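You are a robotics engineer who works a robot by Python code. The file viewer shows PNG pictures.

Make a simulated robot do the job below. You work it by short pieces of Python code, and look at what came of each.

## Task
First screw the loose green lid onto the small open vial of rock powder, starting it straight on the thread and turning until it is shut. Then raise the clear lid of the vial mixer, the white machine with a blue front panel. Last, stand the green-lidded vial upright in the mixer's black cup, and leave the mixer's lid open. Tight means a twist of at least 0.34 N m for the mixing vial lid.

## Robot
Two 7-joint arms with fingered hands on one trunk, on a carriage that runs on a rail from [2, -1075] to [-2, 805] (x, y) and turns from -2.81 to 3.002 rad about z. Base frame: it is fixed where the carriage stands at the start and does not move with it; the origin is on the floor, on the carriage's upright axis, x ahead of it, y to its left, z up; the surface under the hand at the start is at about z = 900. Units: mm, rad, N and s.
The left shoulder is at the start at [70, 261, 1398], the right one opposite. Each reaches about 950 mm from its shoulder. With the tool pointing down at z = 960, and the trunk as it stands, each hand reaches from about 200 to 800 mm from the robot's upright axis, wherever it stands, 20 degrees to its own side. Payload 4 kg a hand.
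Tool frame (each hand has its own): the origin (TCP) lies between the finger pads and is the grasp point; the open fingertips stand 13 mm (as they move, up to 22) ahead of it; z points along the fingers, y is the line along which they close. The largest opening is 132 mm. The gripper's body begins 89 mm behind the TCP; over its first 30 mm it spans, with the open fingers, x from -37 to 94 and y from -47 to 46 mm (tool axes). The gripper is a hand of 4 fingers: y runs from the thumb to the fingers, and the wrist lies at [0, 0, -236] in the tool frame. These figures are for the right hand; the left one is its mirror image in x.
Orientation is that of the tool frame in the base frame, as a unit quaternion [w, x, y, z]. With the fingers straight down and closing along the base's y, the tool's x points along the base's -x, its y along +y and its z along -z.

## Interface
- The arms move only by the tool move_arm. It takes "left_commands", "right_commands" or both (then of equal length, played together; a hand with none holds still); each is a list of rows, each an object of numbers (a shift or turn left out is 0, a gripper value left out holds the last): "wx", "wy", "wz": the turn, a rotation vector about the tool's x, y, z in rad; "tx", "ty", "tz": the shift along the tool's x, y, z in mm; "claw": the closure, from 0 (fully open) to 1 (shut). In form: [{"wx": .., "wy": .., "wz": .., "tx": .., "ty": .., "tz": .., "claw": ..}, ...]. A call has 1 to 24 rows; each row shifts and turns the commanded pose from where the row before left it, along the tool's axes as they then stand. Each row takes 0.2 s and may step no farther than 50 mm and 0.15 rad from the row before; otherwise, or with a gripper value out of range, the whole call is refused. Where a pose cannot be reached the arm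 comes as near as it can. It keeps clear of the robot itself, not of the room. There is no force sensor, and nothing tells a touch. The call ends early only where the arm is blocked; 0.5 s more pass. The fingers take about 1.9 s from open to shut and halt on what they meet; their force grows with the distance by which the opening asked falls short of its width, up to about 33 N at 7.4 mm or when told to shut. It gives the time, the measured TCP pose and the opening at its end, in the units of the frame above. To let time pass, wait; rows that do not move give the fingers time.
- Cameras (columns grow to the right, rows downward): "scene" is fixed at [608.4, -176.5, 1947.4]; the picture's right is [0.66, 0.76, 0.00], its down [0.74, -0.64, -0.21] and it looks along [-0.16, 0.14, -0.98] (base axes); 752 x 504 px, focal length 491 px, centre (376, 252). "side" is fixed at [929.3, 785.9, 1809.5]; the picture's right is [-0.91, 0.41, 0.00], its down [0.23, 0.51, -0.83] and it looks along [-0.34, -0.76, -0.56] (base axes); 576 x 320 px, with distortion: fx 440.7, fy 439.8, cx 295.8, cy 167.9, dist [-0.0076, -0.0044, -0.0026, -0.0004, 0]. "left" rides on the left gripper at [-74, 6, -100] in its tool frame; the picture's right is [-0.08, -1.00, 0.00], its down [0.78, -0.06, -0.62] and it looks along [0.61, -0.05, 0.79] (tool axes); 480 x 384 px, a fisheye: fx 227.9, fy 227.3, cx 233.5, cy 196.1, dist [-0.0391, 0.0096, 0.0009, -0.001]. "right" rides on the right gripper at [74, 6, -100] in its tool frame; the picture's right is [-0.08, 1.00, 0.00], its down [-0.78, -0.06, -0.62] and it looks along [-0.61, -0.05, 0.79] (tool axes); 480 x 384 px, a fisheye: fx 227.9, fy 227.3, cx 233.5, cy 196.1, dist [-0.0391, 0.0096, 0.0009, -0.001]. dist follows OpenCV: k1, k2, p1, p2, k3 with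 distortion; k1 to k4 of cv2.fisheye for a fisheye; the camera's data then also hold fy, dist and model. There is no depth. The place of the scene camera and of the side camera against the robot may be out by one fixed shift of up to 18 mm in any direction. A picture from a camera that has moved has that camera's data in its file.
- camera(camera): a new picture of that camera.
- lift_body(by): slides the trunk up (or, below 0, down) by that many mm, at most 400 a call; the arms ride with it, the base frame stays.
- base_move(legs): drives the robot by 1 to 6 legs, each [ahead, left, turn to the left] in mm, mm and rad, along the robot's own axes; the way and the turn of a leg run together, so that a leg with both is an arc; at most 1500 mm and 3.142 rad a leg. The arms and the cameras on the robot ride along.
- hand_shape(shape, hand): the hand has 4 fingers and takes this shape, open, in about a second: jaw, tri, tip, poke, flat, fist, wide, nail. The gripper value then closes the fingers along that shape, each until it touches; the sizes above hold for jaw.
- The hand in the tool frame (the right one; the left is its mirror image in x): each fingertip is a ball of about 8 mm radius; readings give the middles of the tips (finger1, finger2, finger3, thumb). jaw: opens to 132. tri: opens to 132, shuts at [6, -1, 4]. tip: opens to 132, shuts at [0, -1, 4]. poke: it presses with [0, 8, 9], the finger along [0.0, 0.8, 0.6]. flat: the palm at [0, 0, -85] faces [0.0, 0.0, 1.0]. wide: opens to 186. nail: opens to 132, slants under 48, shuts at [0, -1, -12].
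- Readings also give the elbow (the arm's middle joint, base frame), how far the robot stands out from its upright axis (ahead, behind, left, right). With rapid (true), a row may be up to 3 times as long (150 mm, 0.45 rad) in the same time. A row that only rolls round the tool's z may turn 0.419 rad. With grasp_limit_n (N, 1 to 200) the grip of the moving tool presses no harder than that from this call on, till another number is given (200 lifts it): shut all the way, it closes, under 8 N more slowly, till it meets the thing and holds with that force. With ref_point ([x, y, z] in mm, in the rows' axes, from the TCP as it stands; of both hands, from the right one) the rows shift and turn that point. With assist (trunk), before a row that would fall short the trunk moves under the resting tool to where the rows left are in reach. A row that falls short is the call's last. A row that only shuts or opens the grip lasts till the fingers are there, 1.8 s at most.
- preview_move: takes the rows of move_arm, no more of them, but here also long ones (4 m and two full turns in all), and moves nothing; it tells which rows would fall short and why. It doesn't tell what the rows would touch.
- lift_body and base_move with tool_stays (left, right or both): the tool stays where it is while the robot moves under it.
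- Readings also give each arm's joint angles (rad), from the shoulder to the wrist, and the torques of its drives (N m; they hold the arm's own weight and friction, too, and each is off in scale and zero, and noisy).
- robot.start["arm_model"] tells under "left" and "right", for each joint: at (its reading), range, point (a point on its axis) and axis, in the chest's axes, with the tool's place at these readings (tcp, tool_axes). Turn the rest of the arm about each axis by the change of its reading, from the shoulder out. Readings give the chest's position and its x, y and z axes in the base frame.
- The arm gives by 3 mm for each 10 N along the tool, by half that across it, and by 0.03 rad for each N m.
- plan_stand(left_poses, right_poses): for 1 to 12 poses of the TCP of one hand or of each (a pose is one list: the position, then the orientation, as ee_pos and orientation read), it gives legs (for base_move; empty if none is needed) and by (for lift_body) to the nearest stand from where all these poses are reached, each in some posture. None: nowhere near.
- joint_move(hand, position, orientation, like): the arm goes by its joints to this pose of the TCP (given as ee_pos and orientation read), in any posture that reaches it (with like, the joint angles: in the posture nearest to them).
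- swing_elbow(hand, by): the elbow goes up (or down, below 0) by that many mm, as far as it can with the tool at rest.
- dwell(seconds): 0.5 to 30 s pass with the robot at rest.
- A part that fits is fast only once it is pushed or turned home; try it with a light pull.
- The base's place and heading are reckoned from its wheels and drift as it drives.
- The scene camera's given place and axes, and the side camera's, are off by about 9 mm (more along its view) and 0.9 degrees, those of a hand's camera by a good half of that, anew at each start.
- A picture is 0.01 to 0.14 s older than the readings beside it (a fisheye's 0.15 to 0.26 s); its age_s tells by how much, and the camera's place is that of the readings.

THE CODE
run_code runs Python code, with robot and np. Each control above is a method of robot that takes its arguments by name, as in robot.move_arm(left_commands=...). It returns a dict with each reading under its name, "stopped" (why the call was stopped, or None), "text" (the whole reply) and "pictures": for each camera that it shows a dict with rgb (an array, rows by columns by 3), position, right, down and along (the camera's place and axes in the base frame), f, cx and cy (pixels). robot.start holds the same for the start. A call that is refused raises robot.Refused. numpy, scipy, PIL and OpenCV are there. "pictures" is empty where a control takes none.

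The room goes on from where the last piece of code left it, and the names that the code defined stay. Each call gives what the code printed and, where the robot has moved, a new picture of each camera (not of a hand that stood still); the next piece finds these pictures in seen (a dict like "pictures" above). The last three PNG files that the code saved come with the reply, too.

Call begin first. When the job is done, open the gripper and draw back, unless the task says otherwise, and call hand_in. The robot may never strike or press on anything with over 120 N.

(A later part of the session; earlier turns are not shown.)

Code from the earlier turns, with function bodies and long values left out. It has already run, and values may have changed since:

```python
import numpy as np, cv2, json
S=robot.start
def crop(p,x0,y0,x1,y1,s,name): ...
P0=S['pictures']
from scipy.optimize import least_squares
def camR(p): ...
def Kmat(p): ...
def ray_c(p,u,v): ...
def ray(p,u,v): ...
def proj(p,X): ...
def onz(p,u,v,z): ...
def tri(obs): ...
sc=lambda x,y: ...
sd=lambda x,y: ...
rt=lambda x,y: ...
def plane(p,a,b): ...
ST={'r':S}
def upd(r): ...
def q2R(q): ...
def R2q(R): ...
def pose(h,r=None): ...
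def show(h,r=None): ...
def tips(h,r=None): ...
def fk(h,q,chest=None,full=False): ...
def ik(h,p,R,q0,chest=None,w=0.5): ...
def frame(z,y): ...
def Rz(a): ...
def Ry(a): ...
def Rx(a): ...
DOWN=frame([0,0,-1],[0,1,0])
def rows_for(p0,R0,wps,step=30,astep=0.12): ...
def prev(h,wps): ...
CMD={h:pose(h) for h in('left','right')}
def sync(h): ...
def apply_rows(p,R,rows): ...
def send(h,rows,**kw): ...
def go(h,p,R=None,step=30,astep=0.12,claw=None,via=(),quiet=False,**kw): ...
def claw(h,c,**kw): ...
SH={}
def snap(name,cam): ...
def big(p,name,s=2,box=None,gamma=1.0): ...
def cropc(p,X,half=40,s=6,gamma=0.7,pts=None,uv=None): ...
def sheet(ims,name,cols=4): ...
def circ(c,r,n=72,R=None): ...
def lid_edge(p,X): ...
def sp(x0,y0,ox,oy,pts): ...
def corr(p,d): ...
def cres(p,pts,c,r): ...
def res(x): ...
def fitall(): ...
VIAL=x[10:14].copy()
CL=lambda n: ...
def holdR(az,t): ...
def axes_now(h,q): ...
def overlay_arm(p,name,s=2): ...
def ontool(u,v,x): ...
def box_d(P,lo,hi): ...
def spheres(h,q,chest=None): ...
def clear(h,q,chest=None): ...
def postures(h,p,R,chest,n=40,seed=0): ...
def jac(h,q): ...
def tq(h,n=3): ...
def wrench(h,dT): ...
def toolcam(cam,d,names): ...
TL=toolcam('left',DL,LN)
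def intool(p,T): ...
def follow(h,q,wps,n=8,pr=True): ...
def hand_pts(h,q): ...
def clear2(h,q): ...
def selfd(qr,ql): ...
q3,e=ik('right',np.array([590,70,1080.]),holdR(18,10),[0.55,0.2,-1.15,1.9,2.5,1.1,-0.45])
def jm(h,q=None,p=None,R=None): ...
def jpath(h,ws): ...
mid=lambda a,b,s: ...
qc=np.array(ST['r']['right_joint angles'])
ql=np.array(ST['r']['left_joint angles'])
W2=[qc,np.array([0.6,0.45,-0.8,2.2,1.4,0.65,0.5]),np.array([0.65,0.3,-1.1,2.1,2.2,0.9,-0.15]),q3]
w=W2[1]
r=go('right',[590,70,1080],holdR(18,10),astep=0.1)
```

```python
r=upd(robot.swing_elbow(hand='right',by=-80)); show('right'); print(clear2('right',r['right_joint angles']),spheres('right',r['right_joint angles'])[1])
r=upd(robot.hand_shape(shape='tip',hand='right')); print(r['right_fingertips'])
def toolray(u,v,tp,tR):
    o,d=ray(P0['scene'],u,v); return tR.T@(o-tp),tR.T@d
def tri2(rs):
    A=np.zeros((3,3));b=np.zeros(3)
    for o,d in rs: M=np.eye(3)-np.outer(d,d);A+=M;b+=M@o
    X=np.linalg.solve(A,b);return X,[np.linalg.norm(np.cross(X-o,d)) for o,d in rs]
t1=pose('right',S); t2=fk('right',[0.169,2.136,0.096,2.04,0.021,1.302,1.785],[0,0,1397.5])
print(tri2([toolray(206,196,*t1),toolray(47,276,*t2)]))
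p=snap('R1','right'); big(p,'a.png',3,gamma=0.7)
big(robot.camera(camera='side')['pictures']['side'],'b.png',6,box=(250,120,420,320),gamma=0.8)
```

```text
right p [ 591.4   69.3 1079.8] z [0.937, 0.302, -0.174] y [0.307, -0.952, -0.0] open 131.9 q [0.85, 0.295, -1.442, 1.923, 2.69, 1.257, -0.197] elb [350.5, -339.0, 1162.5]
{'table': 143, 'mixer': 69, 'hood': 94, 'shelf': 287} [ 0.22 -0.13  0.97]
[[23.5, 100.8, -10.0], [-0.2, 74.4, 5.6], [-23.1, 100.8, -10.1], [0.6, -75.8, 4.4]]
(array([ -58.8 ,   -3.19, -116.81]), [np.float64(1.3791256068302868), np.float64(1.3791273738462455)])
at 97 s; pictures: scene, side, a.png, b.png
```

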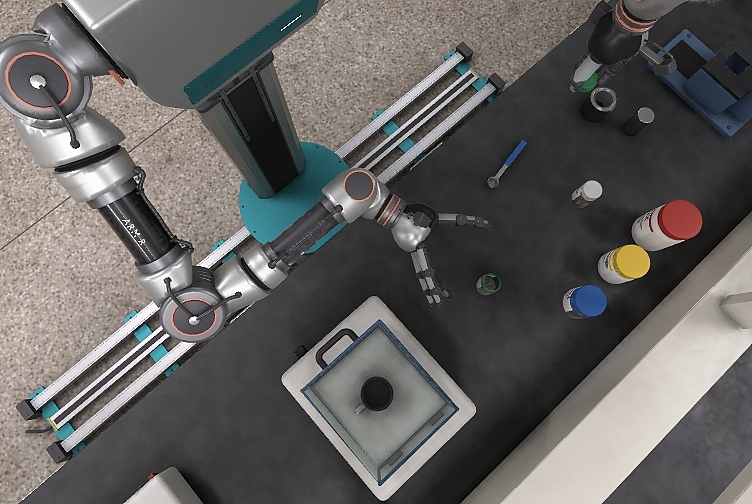

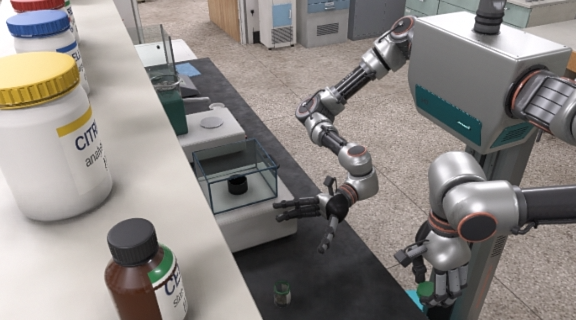

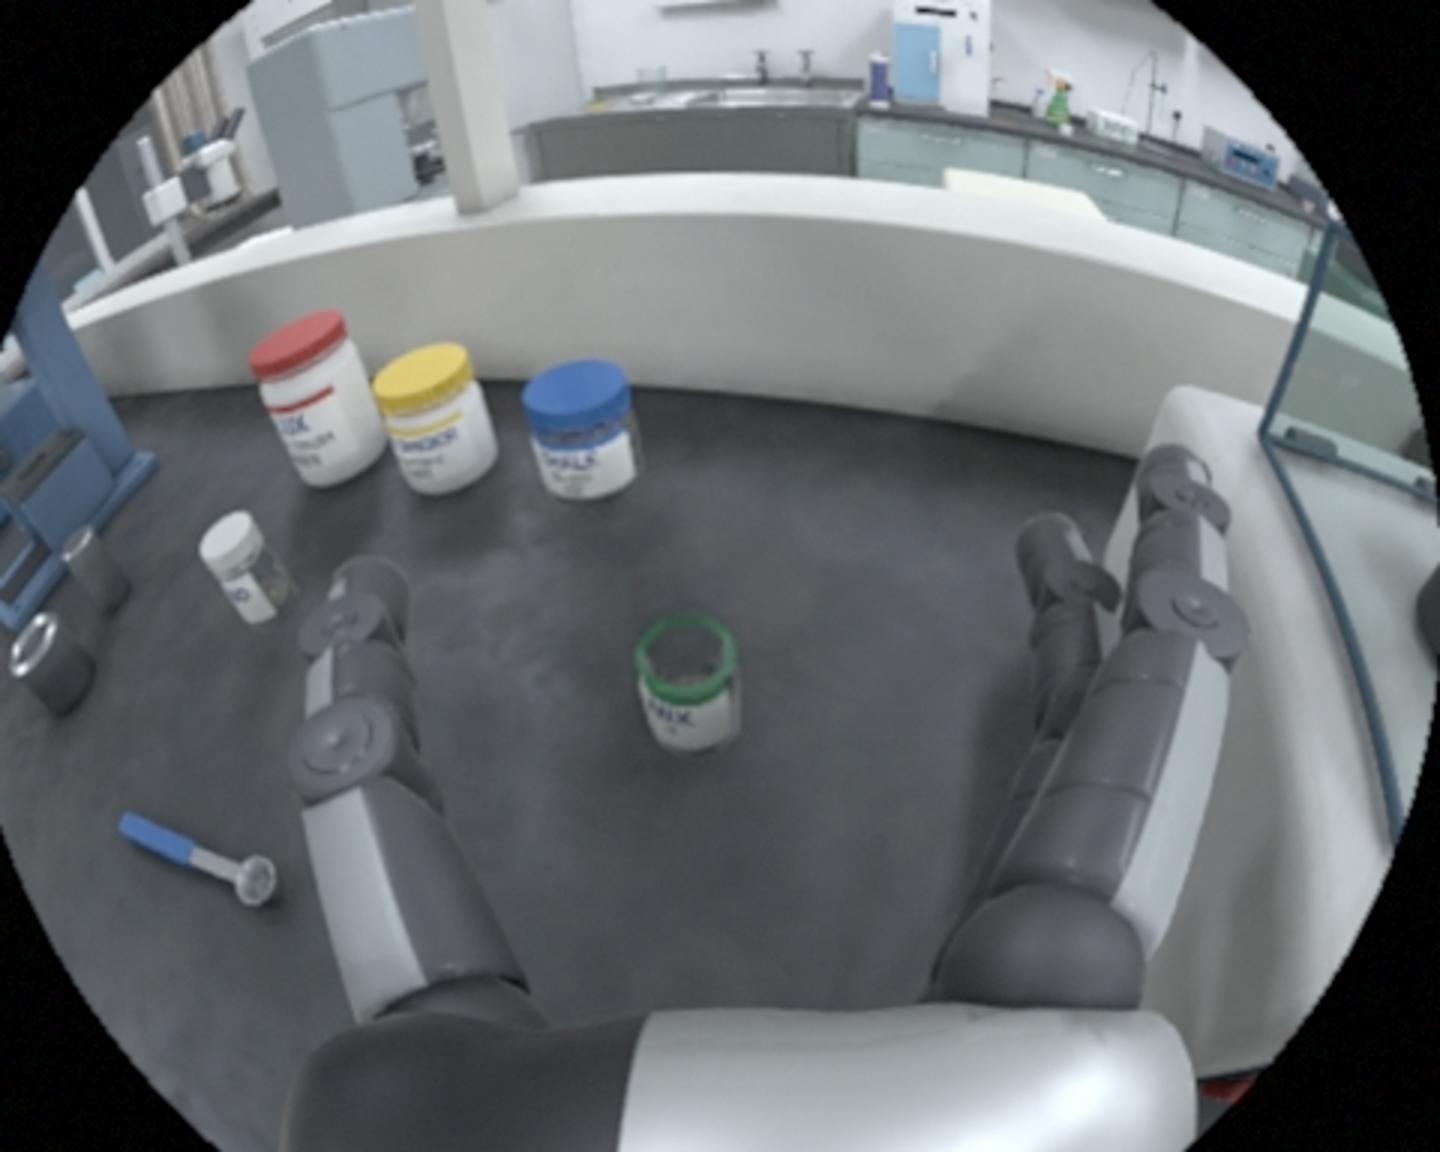

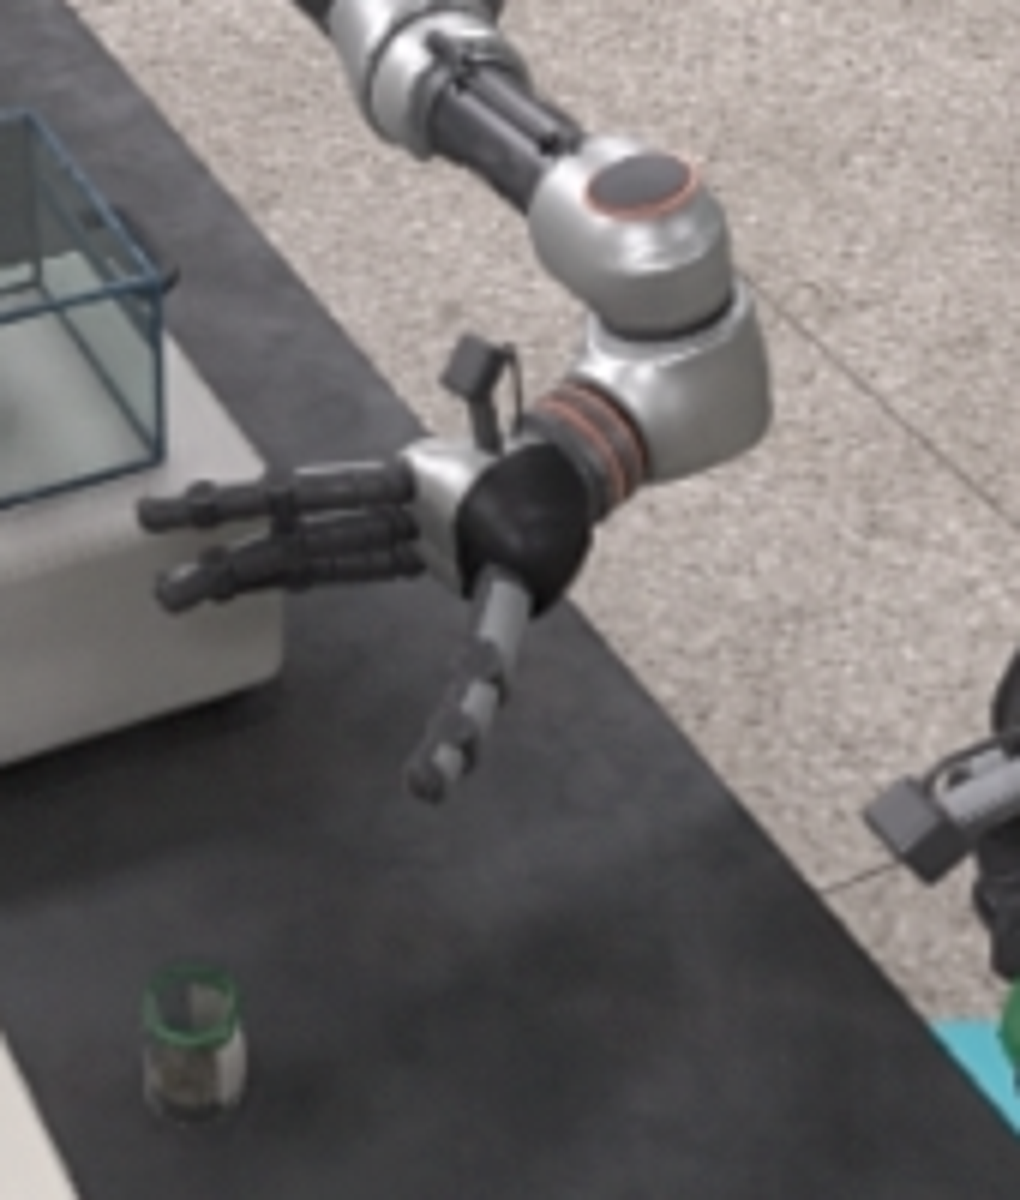

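```python
RH=holdR(15,13); zd=RH[:,2]; hd=np.array([zd[0],zd[1],0]);hd/=np.linalg.norm(hd)
PH=np.array([658.05,107.6,936.])-4.5*zd; print(PH)
r=go('right',PH-90*hd+[0,30,70],RH); robot.dwell(seconds=0.5); snap('R2','right'); print(clear2('right',r['right_joint angles']))
r=go('right',PH-10*hd+[0,0,70],RH); robot.dwell(seconds=0.5); snap('R3','right'); print(clear2('right',r['right_joint angles']))
r=go('right',PH-70*hd+[0,0,25],RH,via=[(PH-70*hd+[0,0,70],RH)],step=15); robot.dwell(seconds=0.5); snap('R4','right'); print(clear2('right',r['right_joint angles']),spheres('right',r['right_joint angles'])[1])
T0r=None
for dz in (20,15,11,8,5,2,0):
    go('right',PH-70*hd+[0,0,dz],RH,quiet=True); T,Pm=tq('right',2)
    if T0r is None: T0r=T
    F=wrench('right',T-T0r); print(dz,Pm,T,'F',F)
    if F[2]>3: break
snap('R5','right')
sheet([cropc(SH[n],VIAL[:3]-[0,0,20],half=64,s=5,pts=[(circ(VIAL[:3],VIAL[3],36),(255,0,0))]) for n in ['R1','R2','R3','R4','R5']],'a.png',3)
```

```text
[653.81 106.47 937.01]
right at [ 565.7  113.4 1008.6] err [-1.18  0.23  1.59] rot err deg [-0.14 -0.25 -0.02] open 131.9 q [0.728, 0.14, -1.478, 1.73, 2.566, 1.278, -0.152] chest z 1398.0
{'table': 72, 'mixer': 110, 'hood': 122, 'shelf': 359}
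right at [ 644.8  100.5 1007.4] err [ 0.64 -3.38  0.39] rot err deg [ 0.25 -0.03  0.01] open 131.8 q [0.817, 0.136, -1.426, 1.548, 2.648, 1.105, -0.108] chest z 1398.0
{'table': 72, 'mixer': 73, 'hood': 84, 'shelf': 320}
right at [585.5  89.  961.5] err [-0.7   0.65 -0.51] rot err deg [0.16 0.04 0.11] open 131.8 q [0.709, 0.169, -1.503, 1.618, 2.513, 1.175, -0.038] chest z 1398.1
{'table': 25, 'mixer': 87, 'hood': 125, 'shelf': 388} [0.23 0.02 0.97]
20 [586.45  88.45 958.1 ] [17.19 -4.63  7.08  6.98 -0.7   0.06 -0.01] F [-0. -0. -0. -0. -0. -0.]
15 [586.65  88.8  951.8 ] [17.1  -4.45  6.96  6.9  -0.71  0.07 -0.02] F [ 0.12  0.3   0.25 -0.02  0.08 -0.05]
11 [586.5  88.4 948.6] [17.16 -4.73  6.93  7.02 -0.7   0.06  0.  ] F [ 0.2  -0.13  0.11 -0.01  0.06  0.04]
8 [585.5  89.7 945.8] [17.24 -4.56  6.87  6.94 -0.71  0.08 -0.01] F [ 0.14  0.13  0.12 -0.01  0.06 -0.  ]
5 [584.25  87.65 942.4 ] [17.23 -4.66  6.88  6.93 -0.71  0.08 -0.01] F [ 0.07 -0.13  0.23 -0.01  0.08  0.05]
2 [585.85  87.4  939.1 ] [17.13 -4.51  6.77  6.99 -0.7   0.08  0.  ] F [ 0.49  0.39  0.09 -0.03  0.08 -0.03]
0 [585.8   88.45 937.75] [17.05 -4.66  6.73  7.   -0.72  0.08  0.  ] F [ 0.59  0.07  0.27 -0.03  0.16  0.04]
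at 114 s; pictures: scene, right, side, a.png
```

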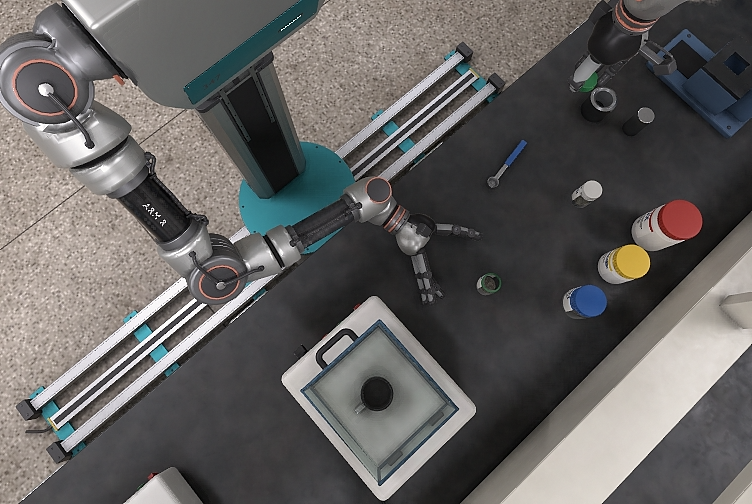

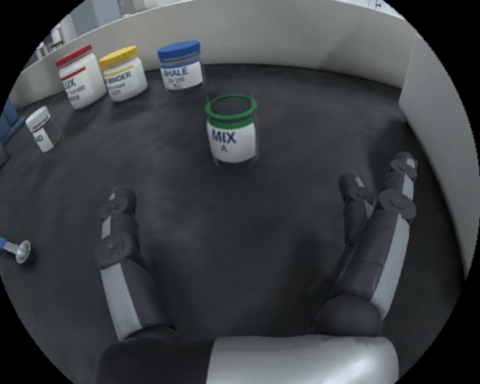

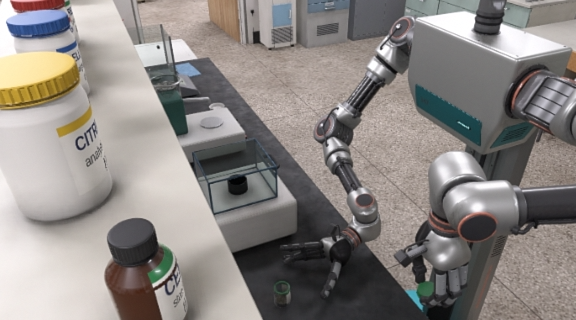

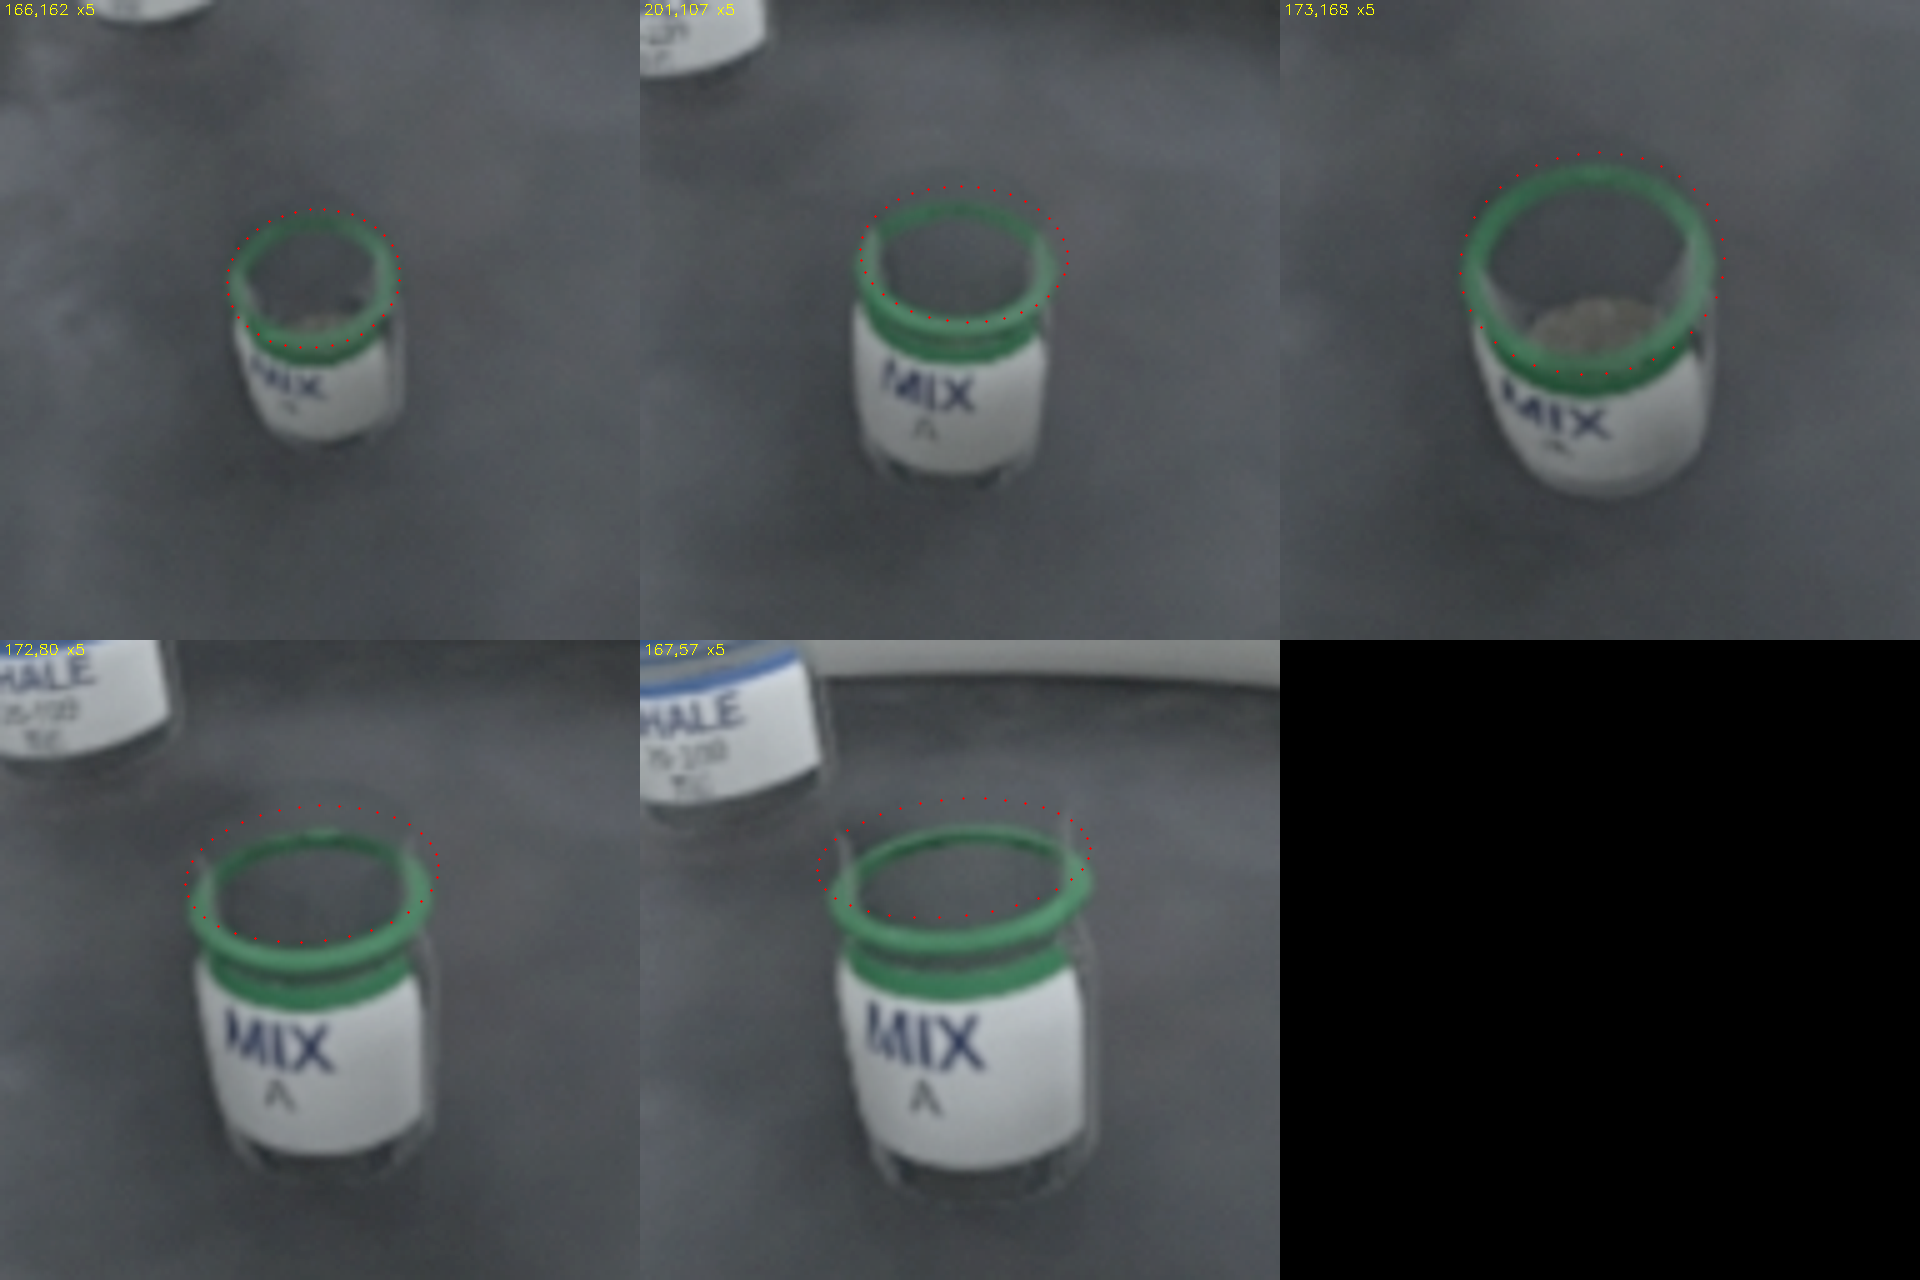

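```python
r=go('right',PH,RH,step=10); claw('right',0.56); T,Pm=tq('right',2); print(Pm,wrench('right',T-T0r)); T0r=T
p=snap('R6','right'); print(tips('right'))
sheet([cropc(p,VIAL[:3]-[0,0,20],half=110,s=5,pts=[(circ(VIAL[:3],VIAL[3],36),(255,0,0)),(tips('right'),(255,255,0))])],'a.png')
ps=snap('S6','scene'); big(ps,'b.png',8,box=(430,230,550,340),gamma=0.6)
```

```text
right at [652.9 105.3 935.4] err [-0.91 -1.17 -1.61] rot err deg [0.23 0.05 0.02] open 131.8 q [0.749, 0.056, -1.459, 1.306, 2.499, 0.988, 0.045] chest z 1396.2
right opening 58.7 [[23.5, 99.7, -10.1], [0.0, 37.0, 5.1], [-22.7, 100.7, -9.8], [0.5, -39.2, 2.7]]
[652.5 105.1 935.5] [-4.31 -3.72  0.68  0.26 -0.25  0.6 ]
[[674.66   7.55 959.4 ]
 [666.85  70.64 934.26]
 [665.38   5.2  914.4 ]
 [645.04 143.68 935.48]]
at 119 s; pictures: scene, right, side, a.png, b.png
```

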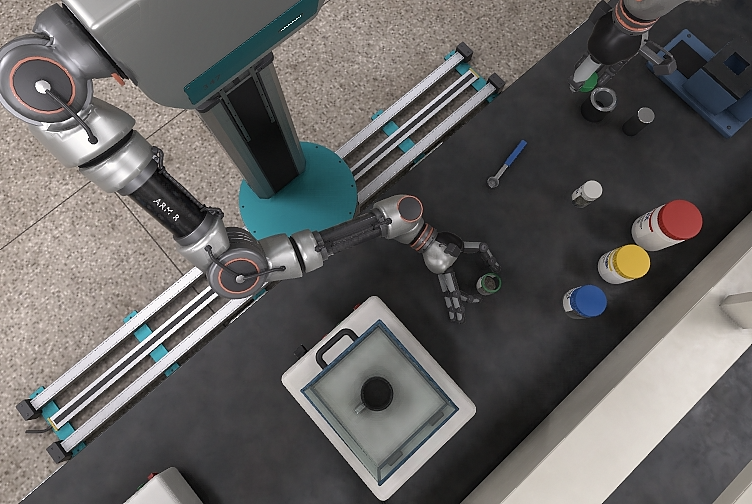

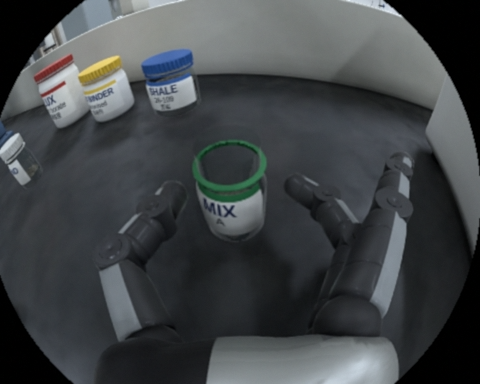

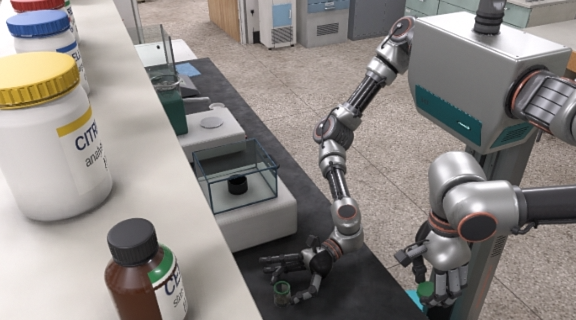

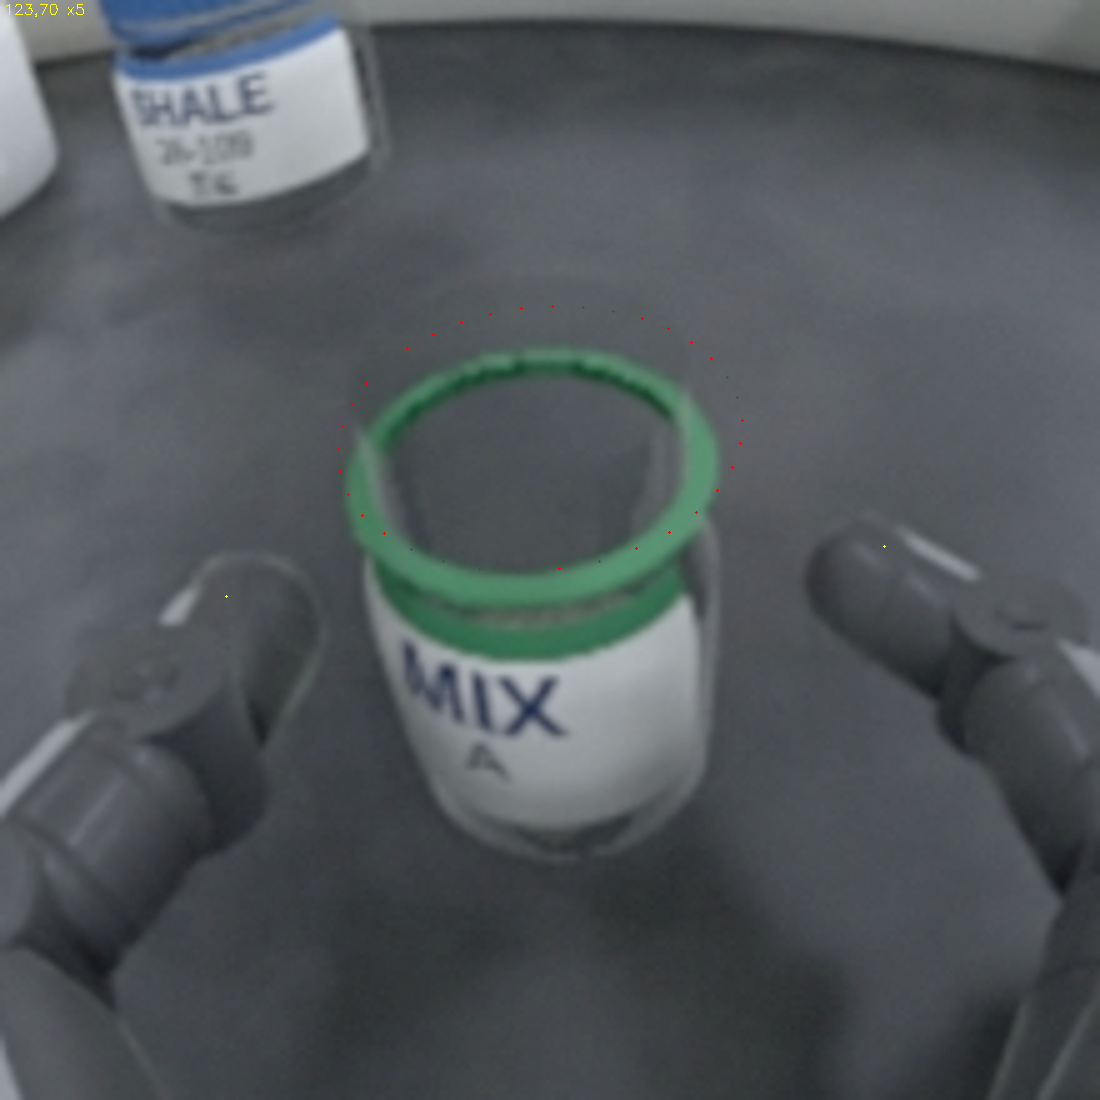

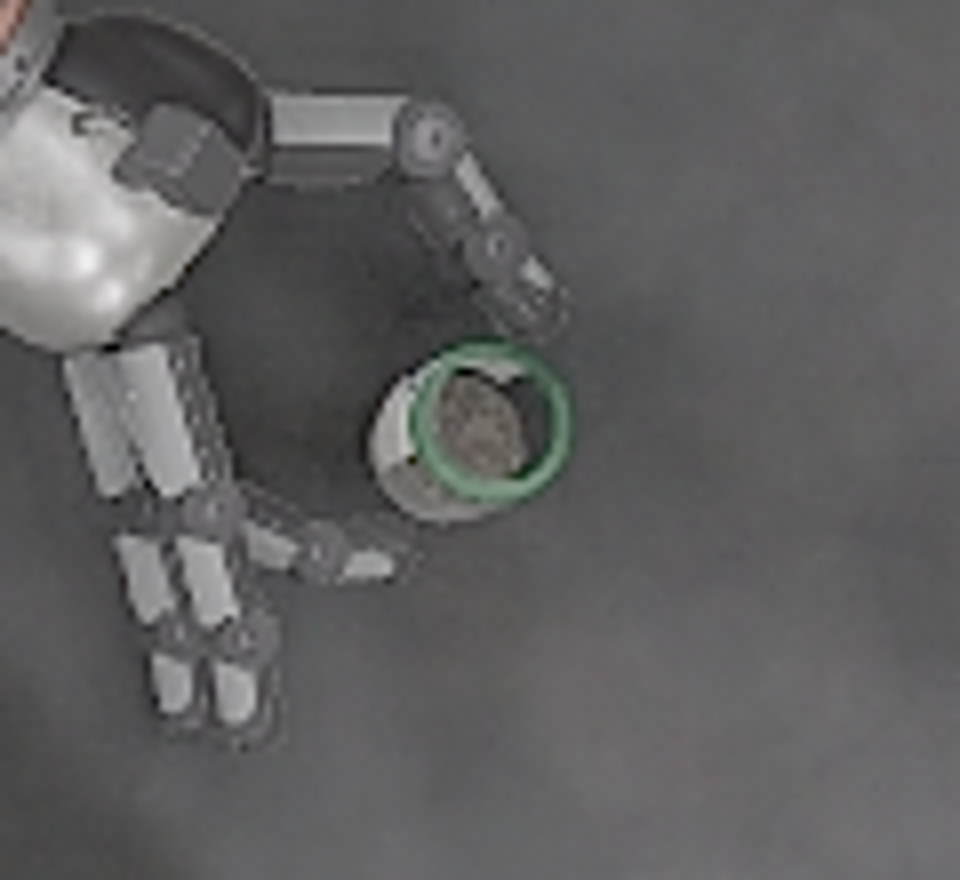

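```python
def sp5(x0,y0,ox,oy,pts,s=5): return np.array([[x0+(x-ox+.5)/s-.5,y0+(y-oy+.5)/s-.5] for x,y in pts])
RE={'R1':sp5(166,162,0,0,[(228,285),(398,272),(316,213),(310,352)]),
'R2':sp5(201,107,640,0,[(856,268),(1058,266),(955,202),(958,335)]),
'R3':sp5(173,168,1280,0,[(1463,275),(1716,262),(1592,165),(1588,376)]),
'R4':sp5(172,80,0,640,[(190,908),(434,888),(320,829),(298,970)]),
'R5':sp5(167,57,640,640,[(831,897),(1092,880),(975,823),(945,952)]),
'R6':sp5(123,70,0,0,[(347,490),(719,465),(548,347),(515,603),(420,380),(660,380)])}
RN=list(RE)
tipobs=[(sp5(123,70,0,0,[(863,580)])[0],1),(sp5(123,70,0,0,[(252,624)])[0],3)]
def cres_px(p,pts,c,r):
    C=proj(p,circ(c,r,360)); cen=C.mean(0); out=[]
    for uv in pts:
        d=np.linalg.norm(C-uv,axis=1); i=np.argmin(d); t=C[(i+1)%360]-C[i-1]; n=np.array([t[1],-t[0]]);n/=np.linalg.norm(n)
        if n@(C[i]-cen)<0:n=-n
        out.append(n@(uv-C[i]))
    return np.array(out)
TR0=toolcam('right',np.zeros(6),RN)
def resR(x):
    d=x[:6]; dv=x[6:9]; out=[d[:3]/6,d[3:]/0.01,dv/1.5]
    for i,n in enumerate(RN):
        e=x[9+6*i:15+6*i]; out+=[e[:3]/0.8,e[3:]/0.002]
        out.append(cres_px(corr(SH[n],d+e),RE[n],VIAL[:3]+dv,VIAL[3])/0.5)
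    T=corr(TR0,d); ft=np.array(SH['R6']['read']['right_fingertips'])
    for uv,k in tipobs: out.append((proj(T,ft[k])[0]-uv)/1.2)
    return np.concatenate(out)
s=least_squares(resR,np.zeros(9+36),x_scale=np.r_[[1,1,1,.003,.003,.003],1,1,1,[1,1,1,.003,.003,.003]*6],diff_step=None); x=s.x
print(x[:3],np.degrees(x[3:6]),'dv',x[6:9],np.sqrt(np.mean(s.fun**2)),s.fun[-4:])
DR=x[:6].copy(); TR=corr(TR0,DR); print(TR['position'])
def ring_in_tool(pts,r=20.46):
    R=CMD['right'][1]; f=lambda c:cres_px_R(TR,pts,c,r,R.T)
    return least_squares(f,[20,0,0]).x
def cres_px_R(p,pts,c,r,Rc):
    C=proj(p,circ(c,r,360,Rc)); cen=C.mean(0); out=[]
    for uv in pts:
        d=np.linalg.norm(C-uv,axis=1); i=np.argmin(d); t=C[(i+1)%360]-C[i-1]; n=np.array([t[1],-t[0]]);n/=np.linalg.norm(n)
        if n@(C[i]-cen)<0:n=-n
        out.append(n@(uv-C[i]))
    return np.array(out)
c=ring_in_tool(RE['R6']); up=RH.T@[0,0,1]; print('ring in tool',c,'axis at x=0',c-up*c[0]/up[0])
```

```text
[-0.92 -3.64 -9.14] [-0.43 -0.   -0.28] dv [-0.23  1.01  0.3 ] 0.5267355122744651 [ 0.29  0.   -0.7  -0.14]
[  82.01    5.42 -105.33]
ring in tool [20.18 -2.35  3.24] axis at x=0 [ 0.   -2.35  7.9 ]
at 119 s; pictures: none, as the robot has not moved
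```

```python
PH2=PH+3.5*hd-1.3*RH[:,1]
go('right',PH2,RH); T0r,Pm=tq('right',2); print(Pm)
claw('right',1.0,grasp_limit_n=5); r=upd(robot.dwell(seconds=1.0)); print(r['right_opening'],r['right_fingertips']); pa=snap('R7','right')
claw('right',1.0,grasp_limit_n=25); T,Pm=tq('right',2); print(ST['r']['right_opening'],ST['r']['right_fingertips'],Pm,wrench('right',T-T0r)); pb=snap('R8','right')
c0=np.array([0,-1,4.3])+up*20.5
sheet([cropc(intool(p,TR),c0-up*20,half=80,s=6,pts=[(circ(c0,20.46,36,RH.T),(255,0,0)),(circ(c0-up*54,20,36,RH.T),(255,255,0))]) for p in(pa,pb)],'a.png')
```

```text
right at [656.4 107.8 935.6] err [-0.46 -0.83 -1.41] rot err deg [ 0.14  0.04 -0.05] open 58.6 q [0.752, 0.045, -1.456, 1.286, 2.499, 0.979, 0.047] chest z 1396.2
[656.1  107.4  935.55]
right opening 37.0 [[23.0, 89.7, -2.6], [-0.2, 27.0, 4.9], [-22.5, 89.9, -1.7], [0.0, -29.4, 3.7]]
36.5 [[23.1, 86.7, 0.3], [-0.2, 27.0, 4.9], [-23.2, 86.5, 0.2], [0.0, -29.4, 3.7]]
right opening 35.6 [[23.0, 90.5, -3.4], [-0.1, 24.7, 5.6], [-22.5, 91.8, -2.2], [-0.6, -26.8, 2.3]]
35.6 [[23.2, 82.1, 3.4], [-0.1, 24.7, 5.6], [-23.5, 81.6, 3.0], [-0.6, -26.8, 2.3]] [656.1  107.45 935.5 ] [-0.39 -0.91 -0.17  0.04  0.    0.2 ]
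at 125 s; pictures: scene, right, side, a.png
```

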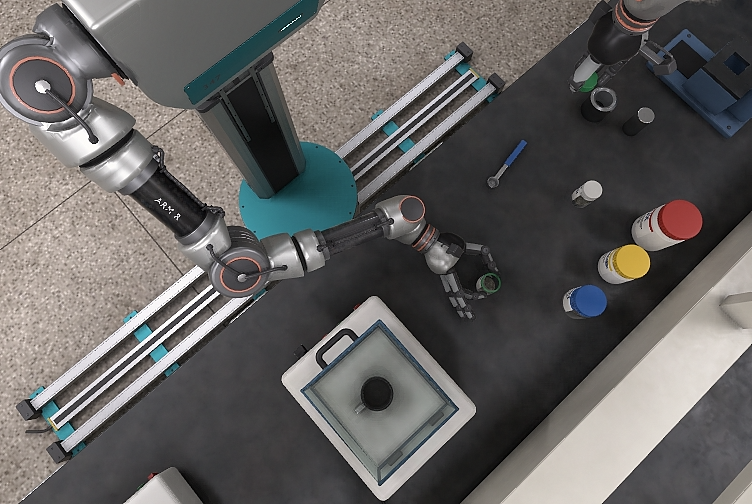

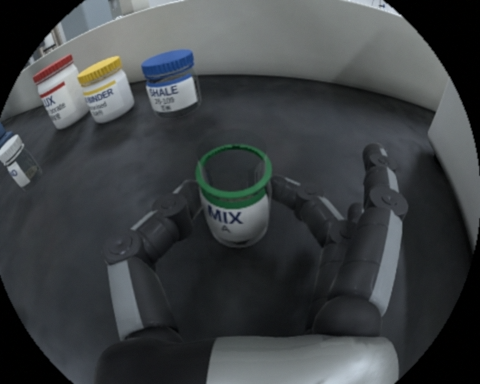

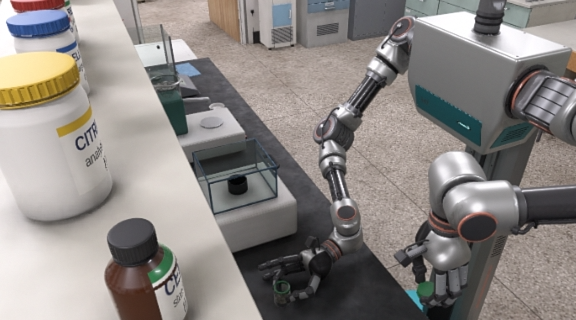

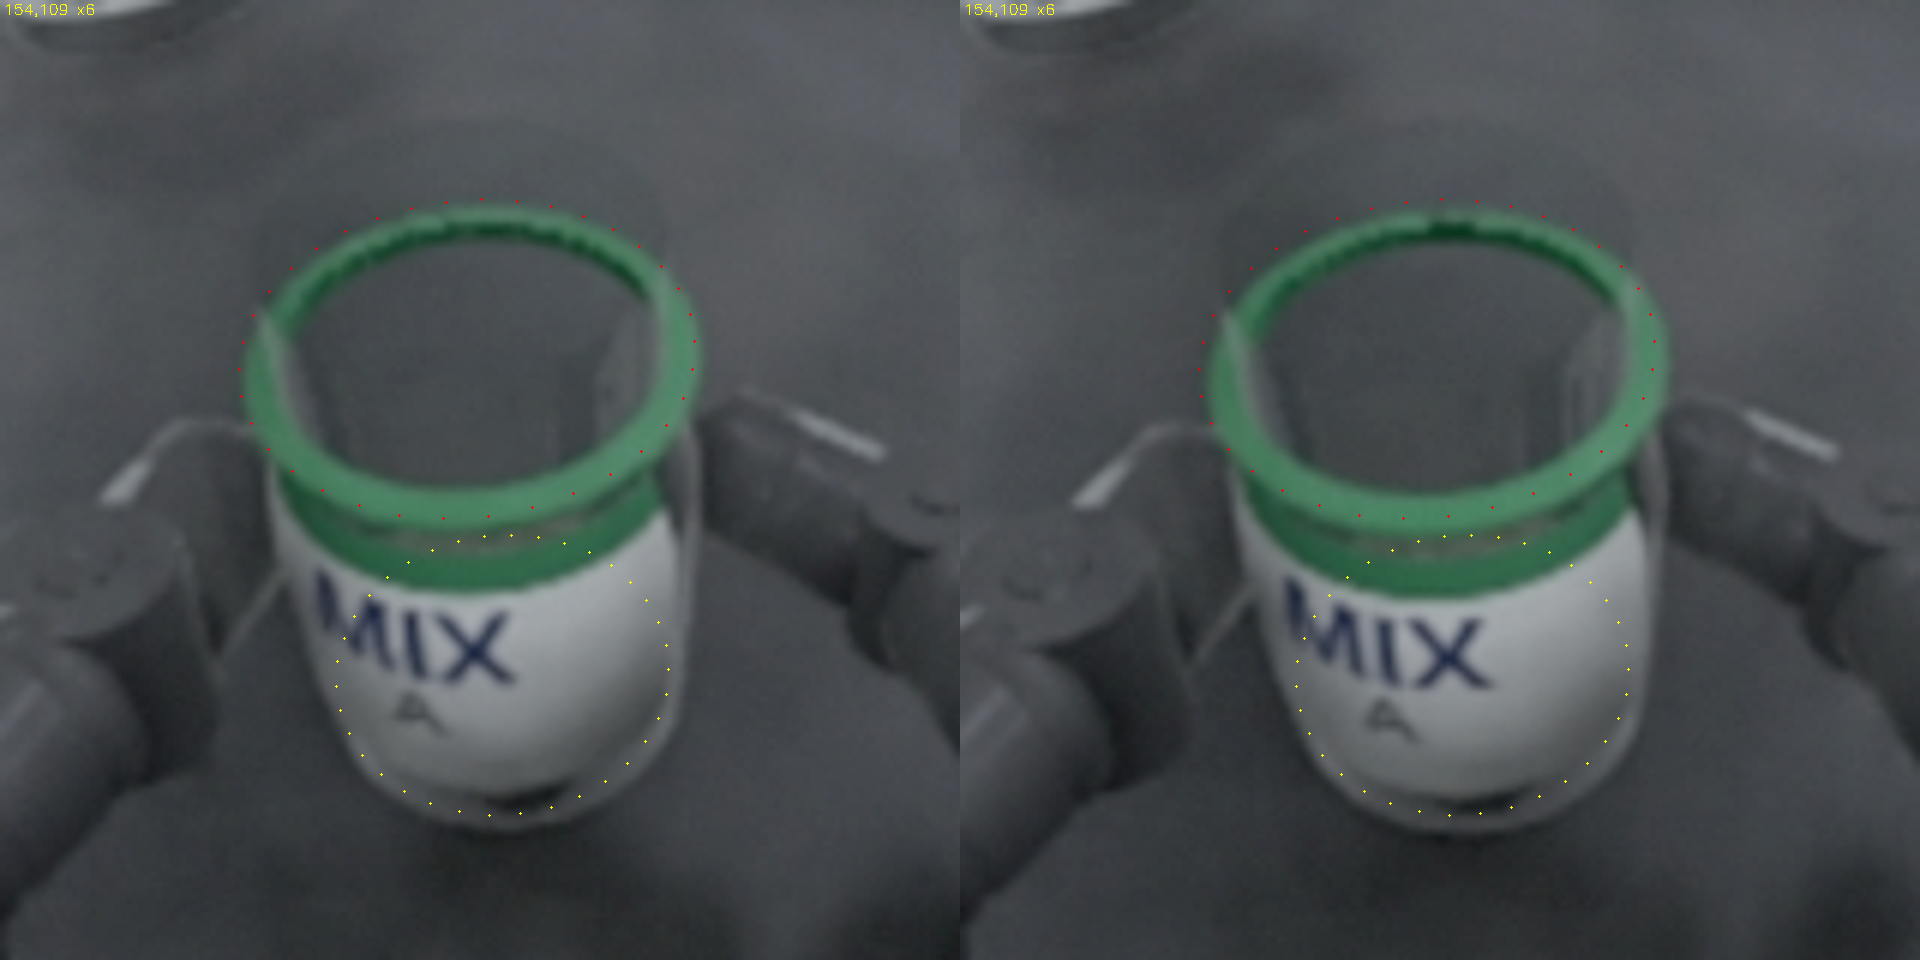

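```python
r=upd(robot.dwell(seconds=4)); print(r['right_fingertips'])
def avg(name,cam,n=4):
    ims=[]
    for i in range(n): p=snap(name,cam); ims.append(p['rgb'].astype(float))
    p['rgb']=np.mean(ims,0); SH[name]=p; return p
p=avg('R9','right',6)
RE9=np.array([[154+(x-960+.5)/6-.5,109+(y+.5)/6-.5] for x,y in [(1208,385),(1670,358),(1455,209),(1410,537),(1290,256),(1600,240)]])
cR=ring_in_tool(RE9); print('ring in tool',cR,'base',pose('right')[0]+pose('right')[1]@cR)
q=intool(p,TR); q['rgb']=np.clip((p['rgb']-25)*4,0,255).astype(np.uint8)
q2=intool(p,TR); q2['rgb']=p['rgb'].astype(np.uint8)
sheet([cropc(q,cR,half=60,s=8,gamma=1),cropc(q,cR,half=60,s=8,gamma=1,pts=[(circ(cR,20.46,36,RH.T),(255,0,0)),(circ(cR+up*10,17.5,36,RH.T),(255,255,0))])],'a.png')
r=go('left',[658,107.5,1040],DOWN,via=[([600,250,1130],DOWN),([658,107.5,1120],DOWN)],step=25)
print(selfd(ST['r']['right_joint angles'],ST['r']['left_joint angles']))
```

```text
[[23.6, 81.0, 2.4], [-0.1, 24.7, 5.6], [-22.9, 80.8, 3.4], [-0.6, -26.8, 2.3]]
ring in tool [20.12  0.26 -2.84] base [657.88 107.65 955.74]
left at [ 658.2  109.9 1042. ] err [0.2 2.4 2. ] rot err deg [-0.11  0.11  0.11] open 25.9 q [1.618, 0.251, -2.11, 1.004, -1.225, 1.159, -0.902] chest z 1398.0
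29
at 133 s; pictures: scene, left, side, a.png
```

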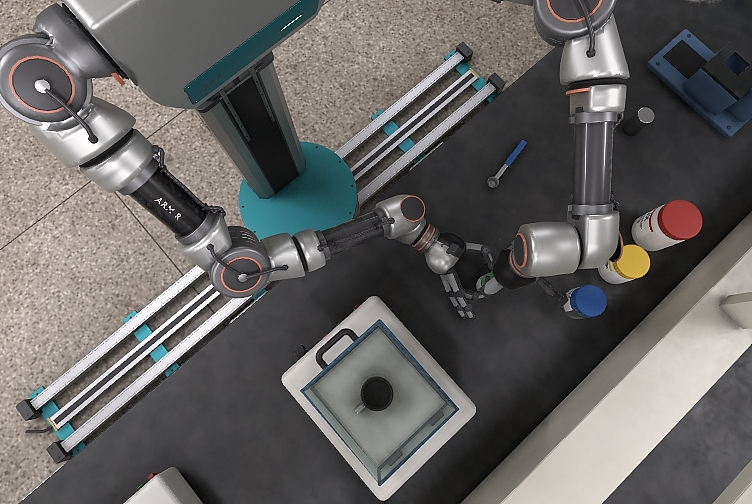

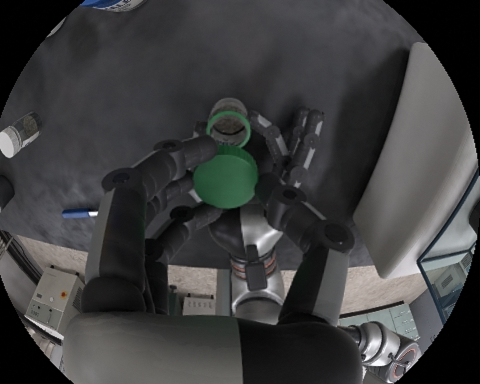

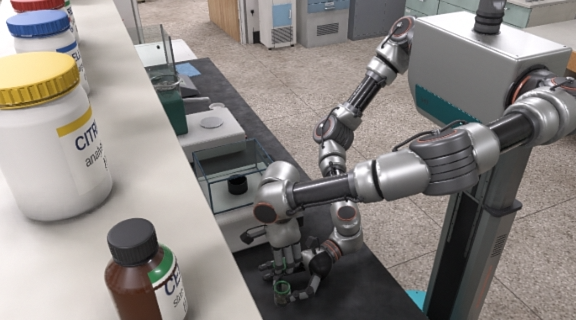

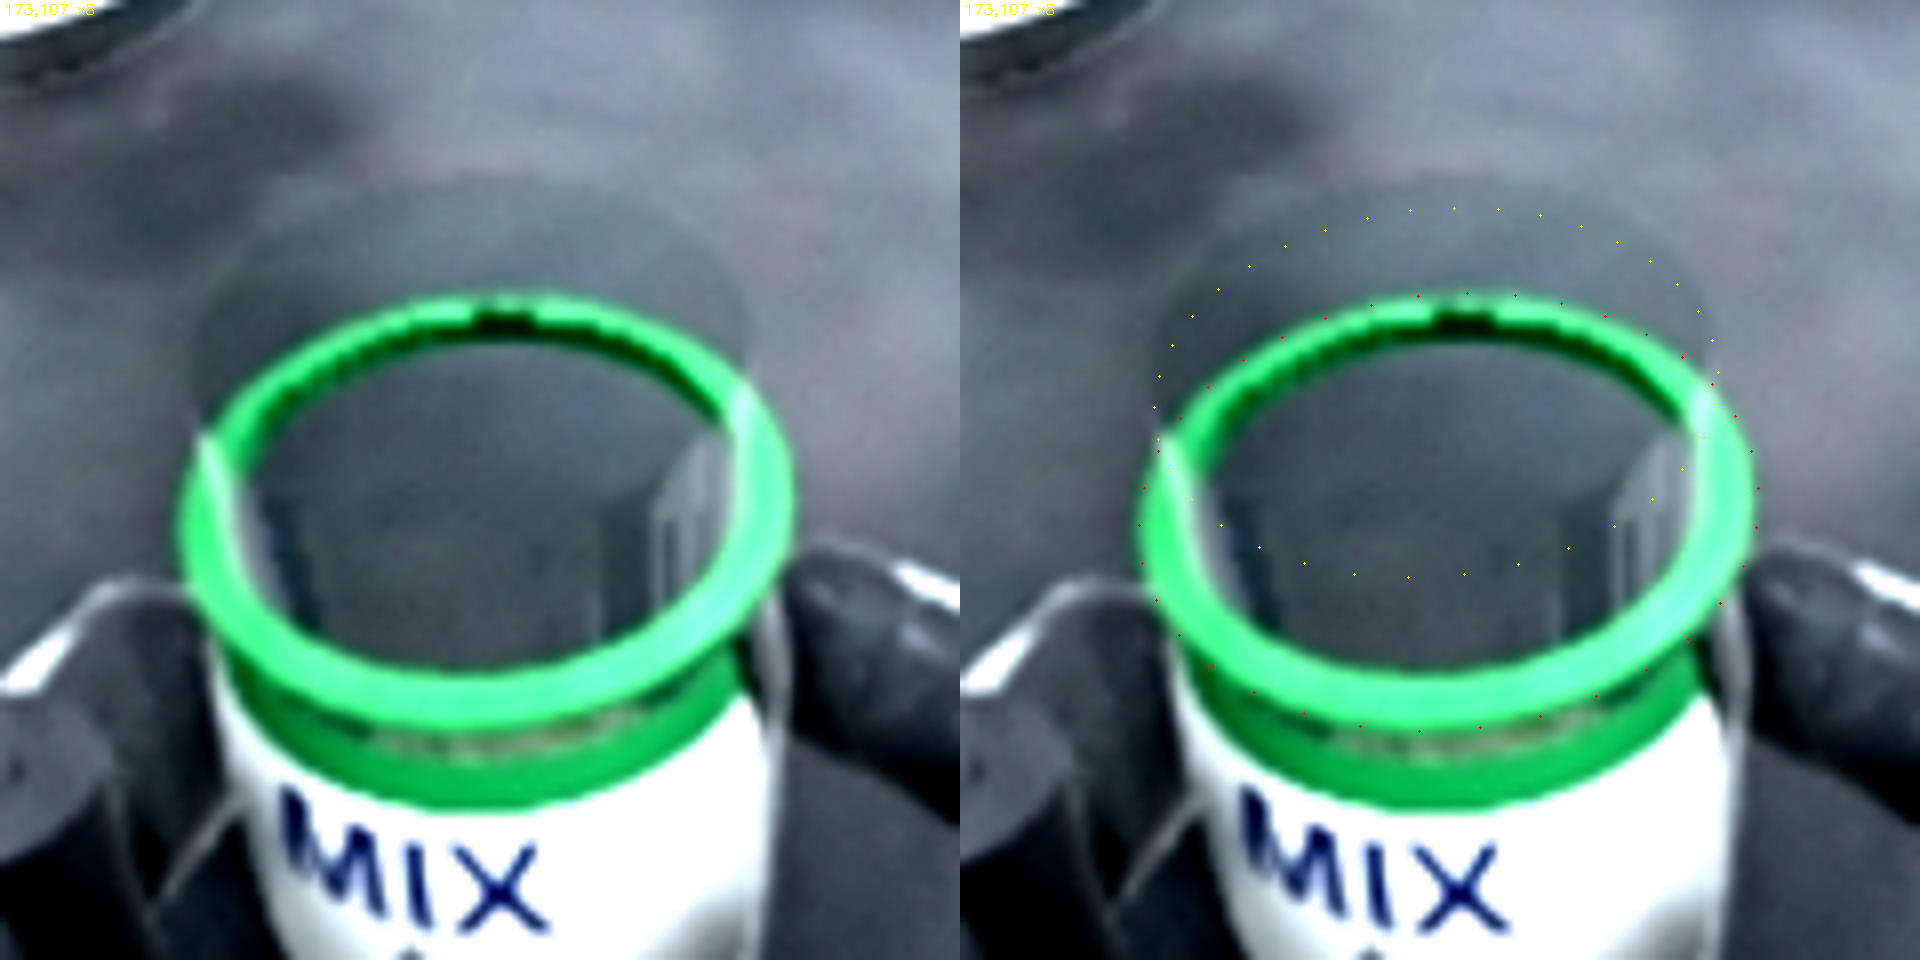

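```python
LT=np.array([-1.7,-1.0,2.3])   # lid top centre in the left tool frame
VC=np.array([657.9,107.0])
def lidpose(yaw,ztcp,vc=None):
    R=Rz(yaw)@DOWN; vc=VC if vc is None else vc
    p=np.array([vc[0],vc[1],0])-R@np.array([LT[0],LT[1],0]); p[2]=ztcp; return p,R
r=go('left',*lidpose(0,992),step=10); T,Pm=tq('left',2); print(Pm)
pl=avg('A0l','left',3); pr=avg('A0r','right',3)
def u8(p,T,gain=1.6): q=intool(p,T); q['rgb']=np.clip(p['rgb']*gain,0,255).astype(np.uint8); return q
tp,tR=CMD['left']; ringL=tR.T@(np.array([*VC,955])-tp)
sheet([cropc(u8(pl,TL),LT+[0,0,18],half=80,s=6,pts=[(circ(LT,19.7,36),(255,0,0)),(circ(ringL,20.46,36),(255,255,0))]),
       cropc(u8(pr,TR),cR+up*15,half=80,s=6,pts=[(circ(cR,20.46,36,RH.T),(255,0,0)),(circ(cR+up*(992-14.5-955),19.9,36,RH.T),(255,255,0)),(circ(cR+up*(992-2.3-955),19.7,36,RH.T),(255,255,0))])],'a.png')
```

```text
left at [656.  107.3 991.7] err [-0.2 -0.7 -0.3] rot err deg [-0.11  0.11  0.11] open 25.9 q [1.531, 0.223, -2.119, 0.939, -1.25, 1.105, -0.92] chest z 1398.0
[656.1  107.4  991.95]
at 135 s; pictures: scene, left, side, a.png
```

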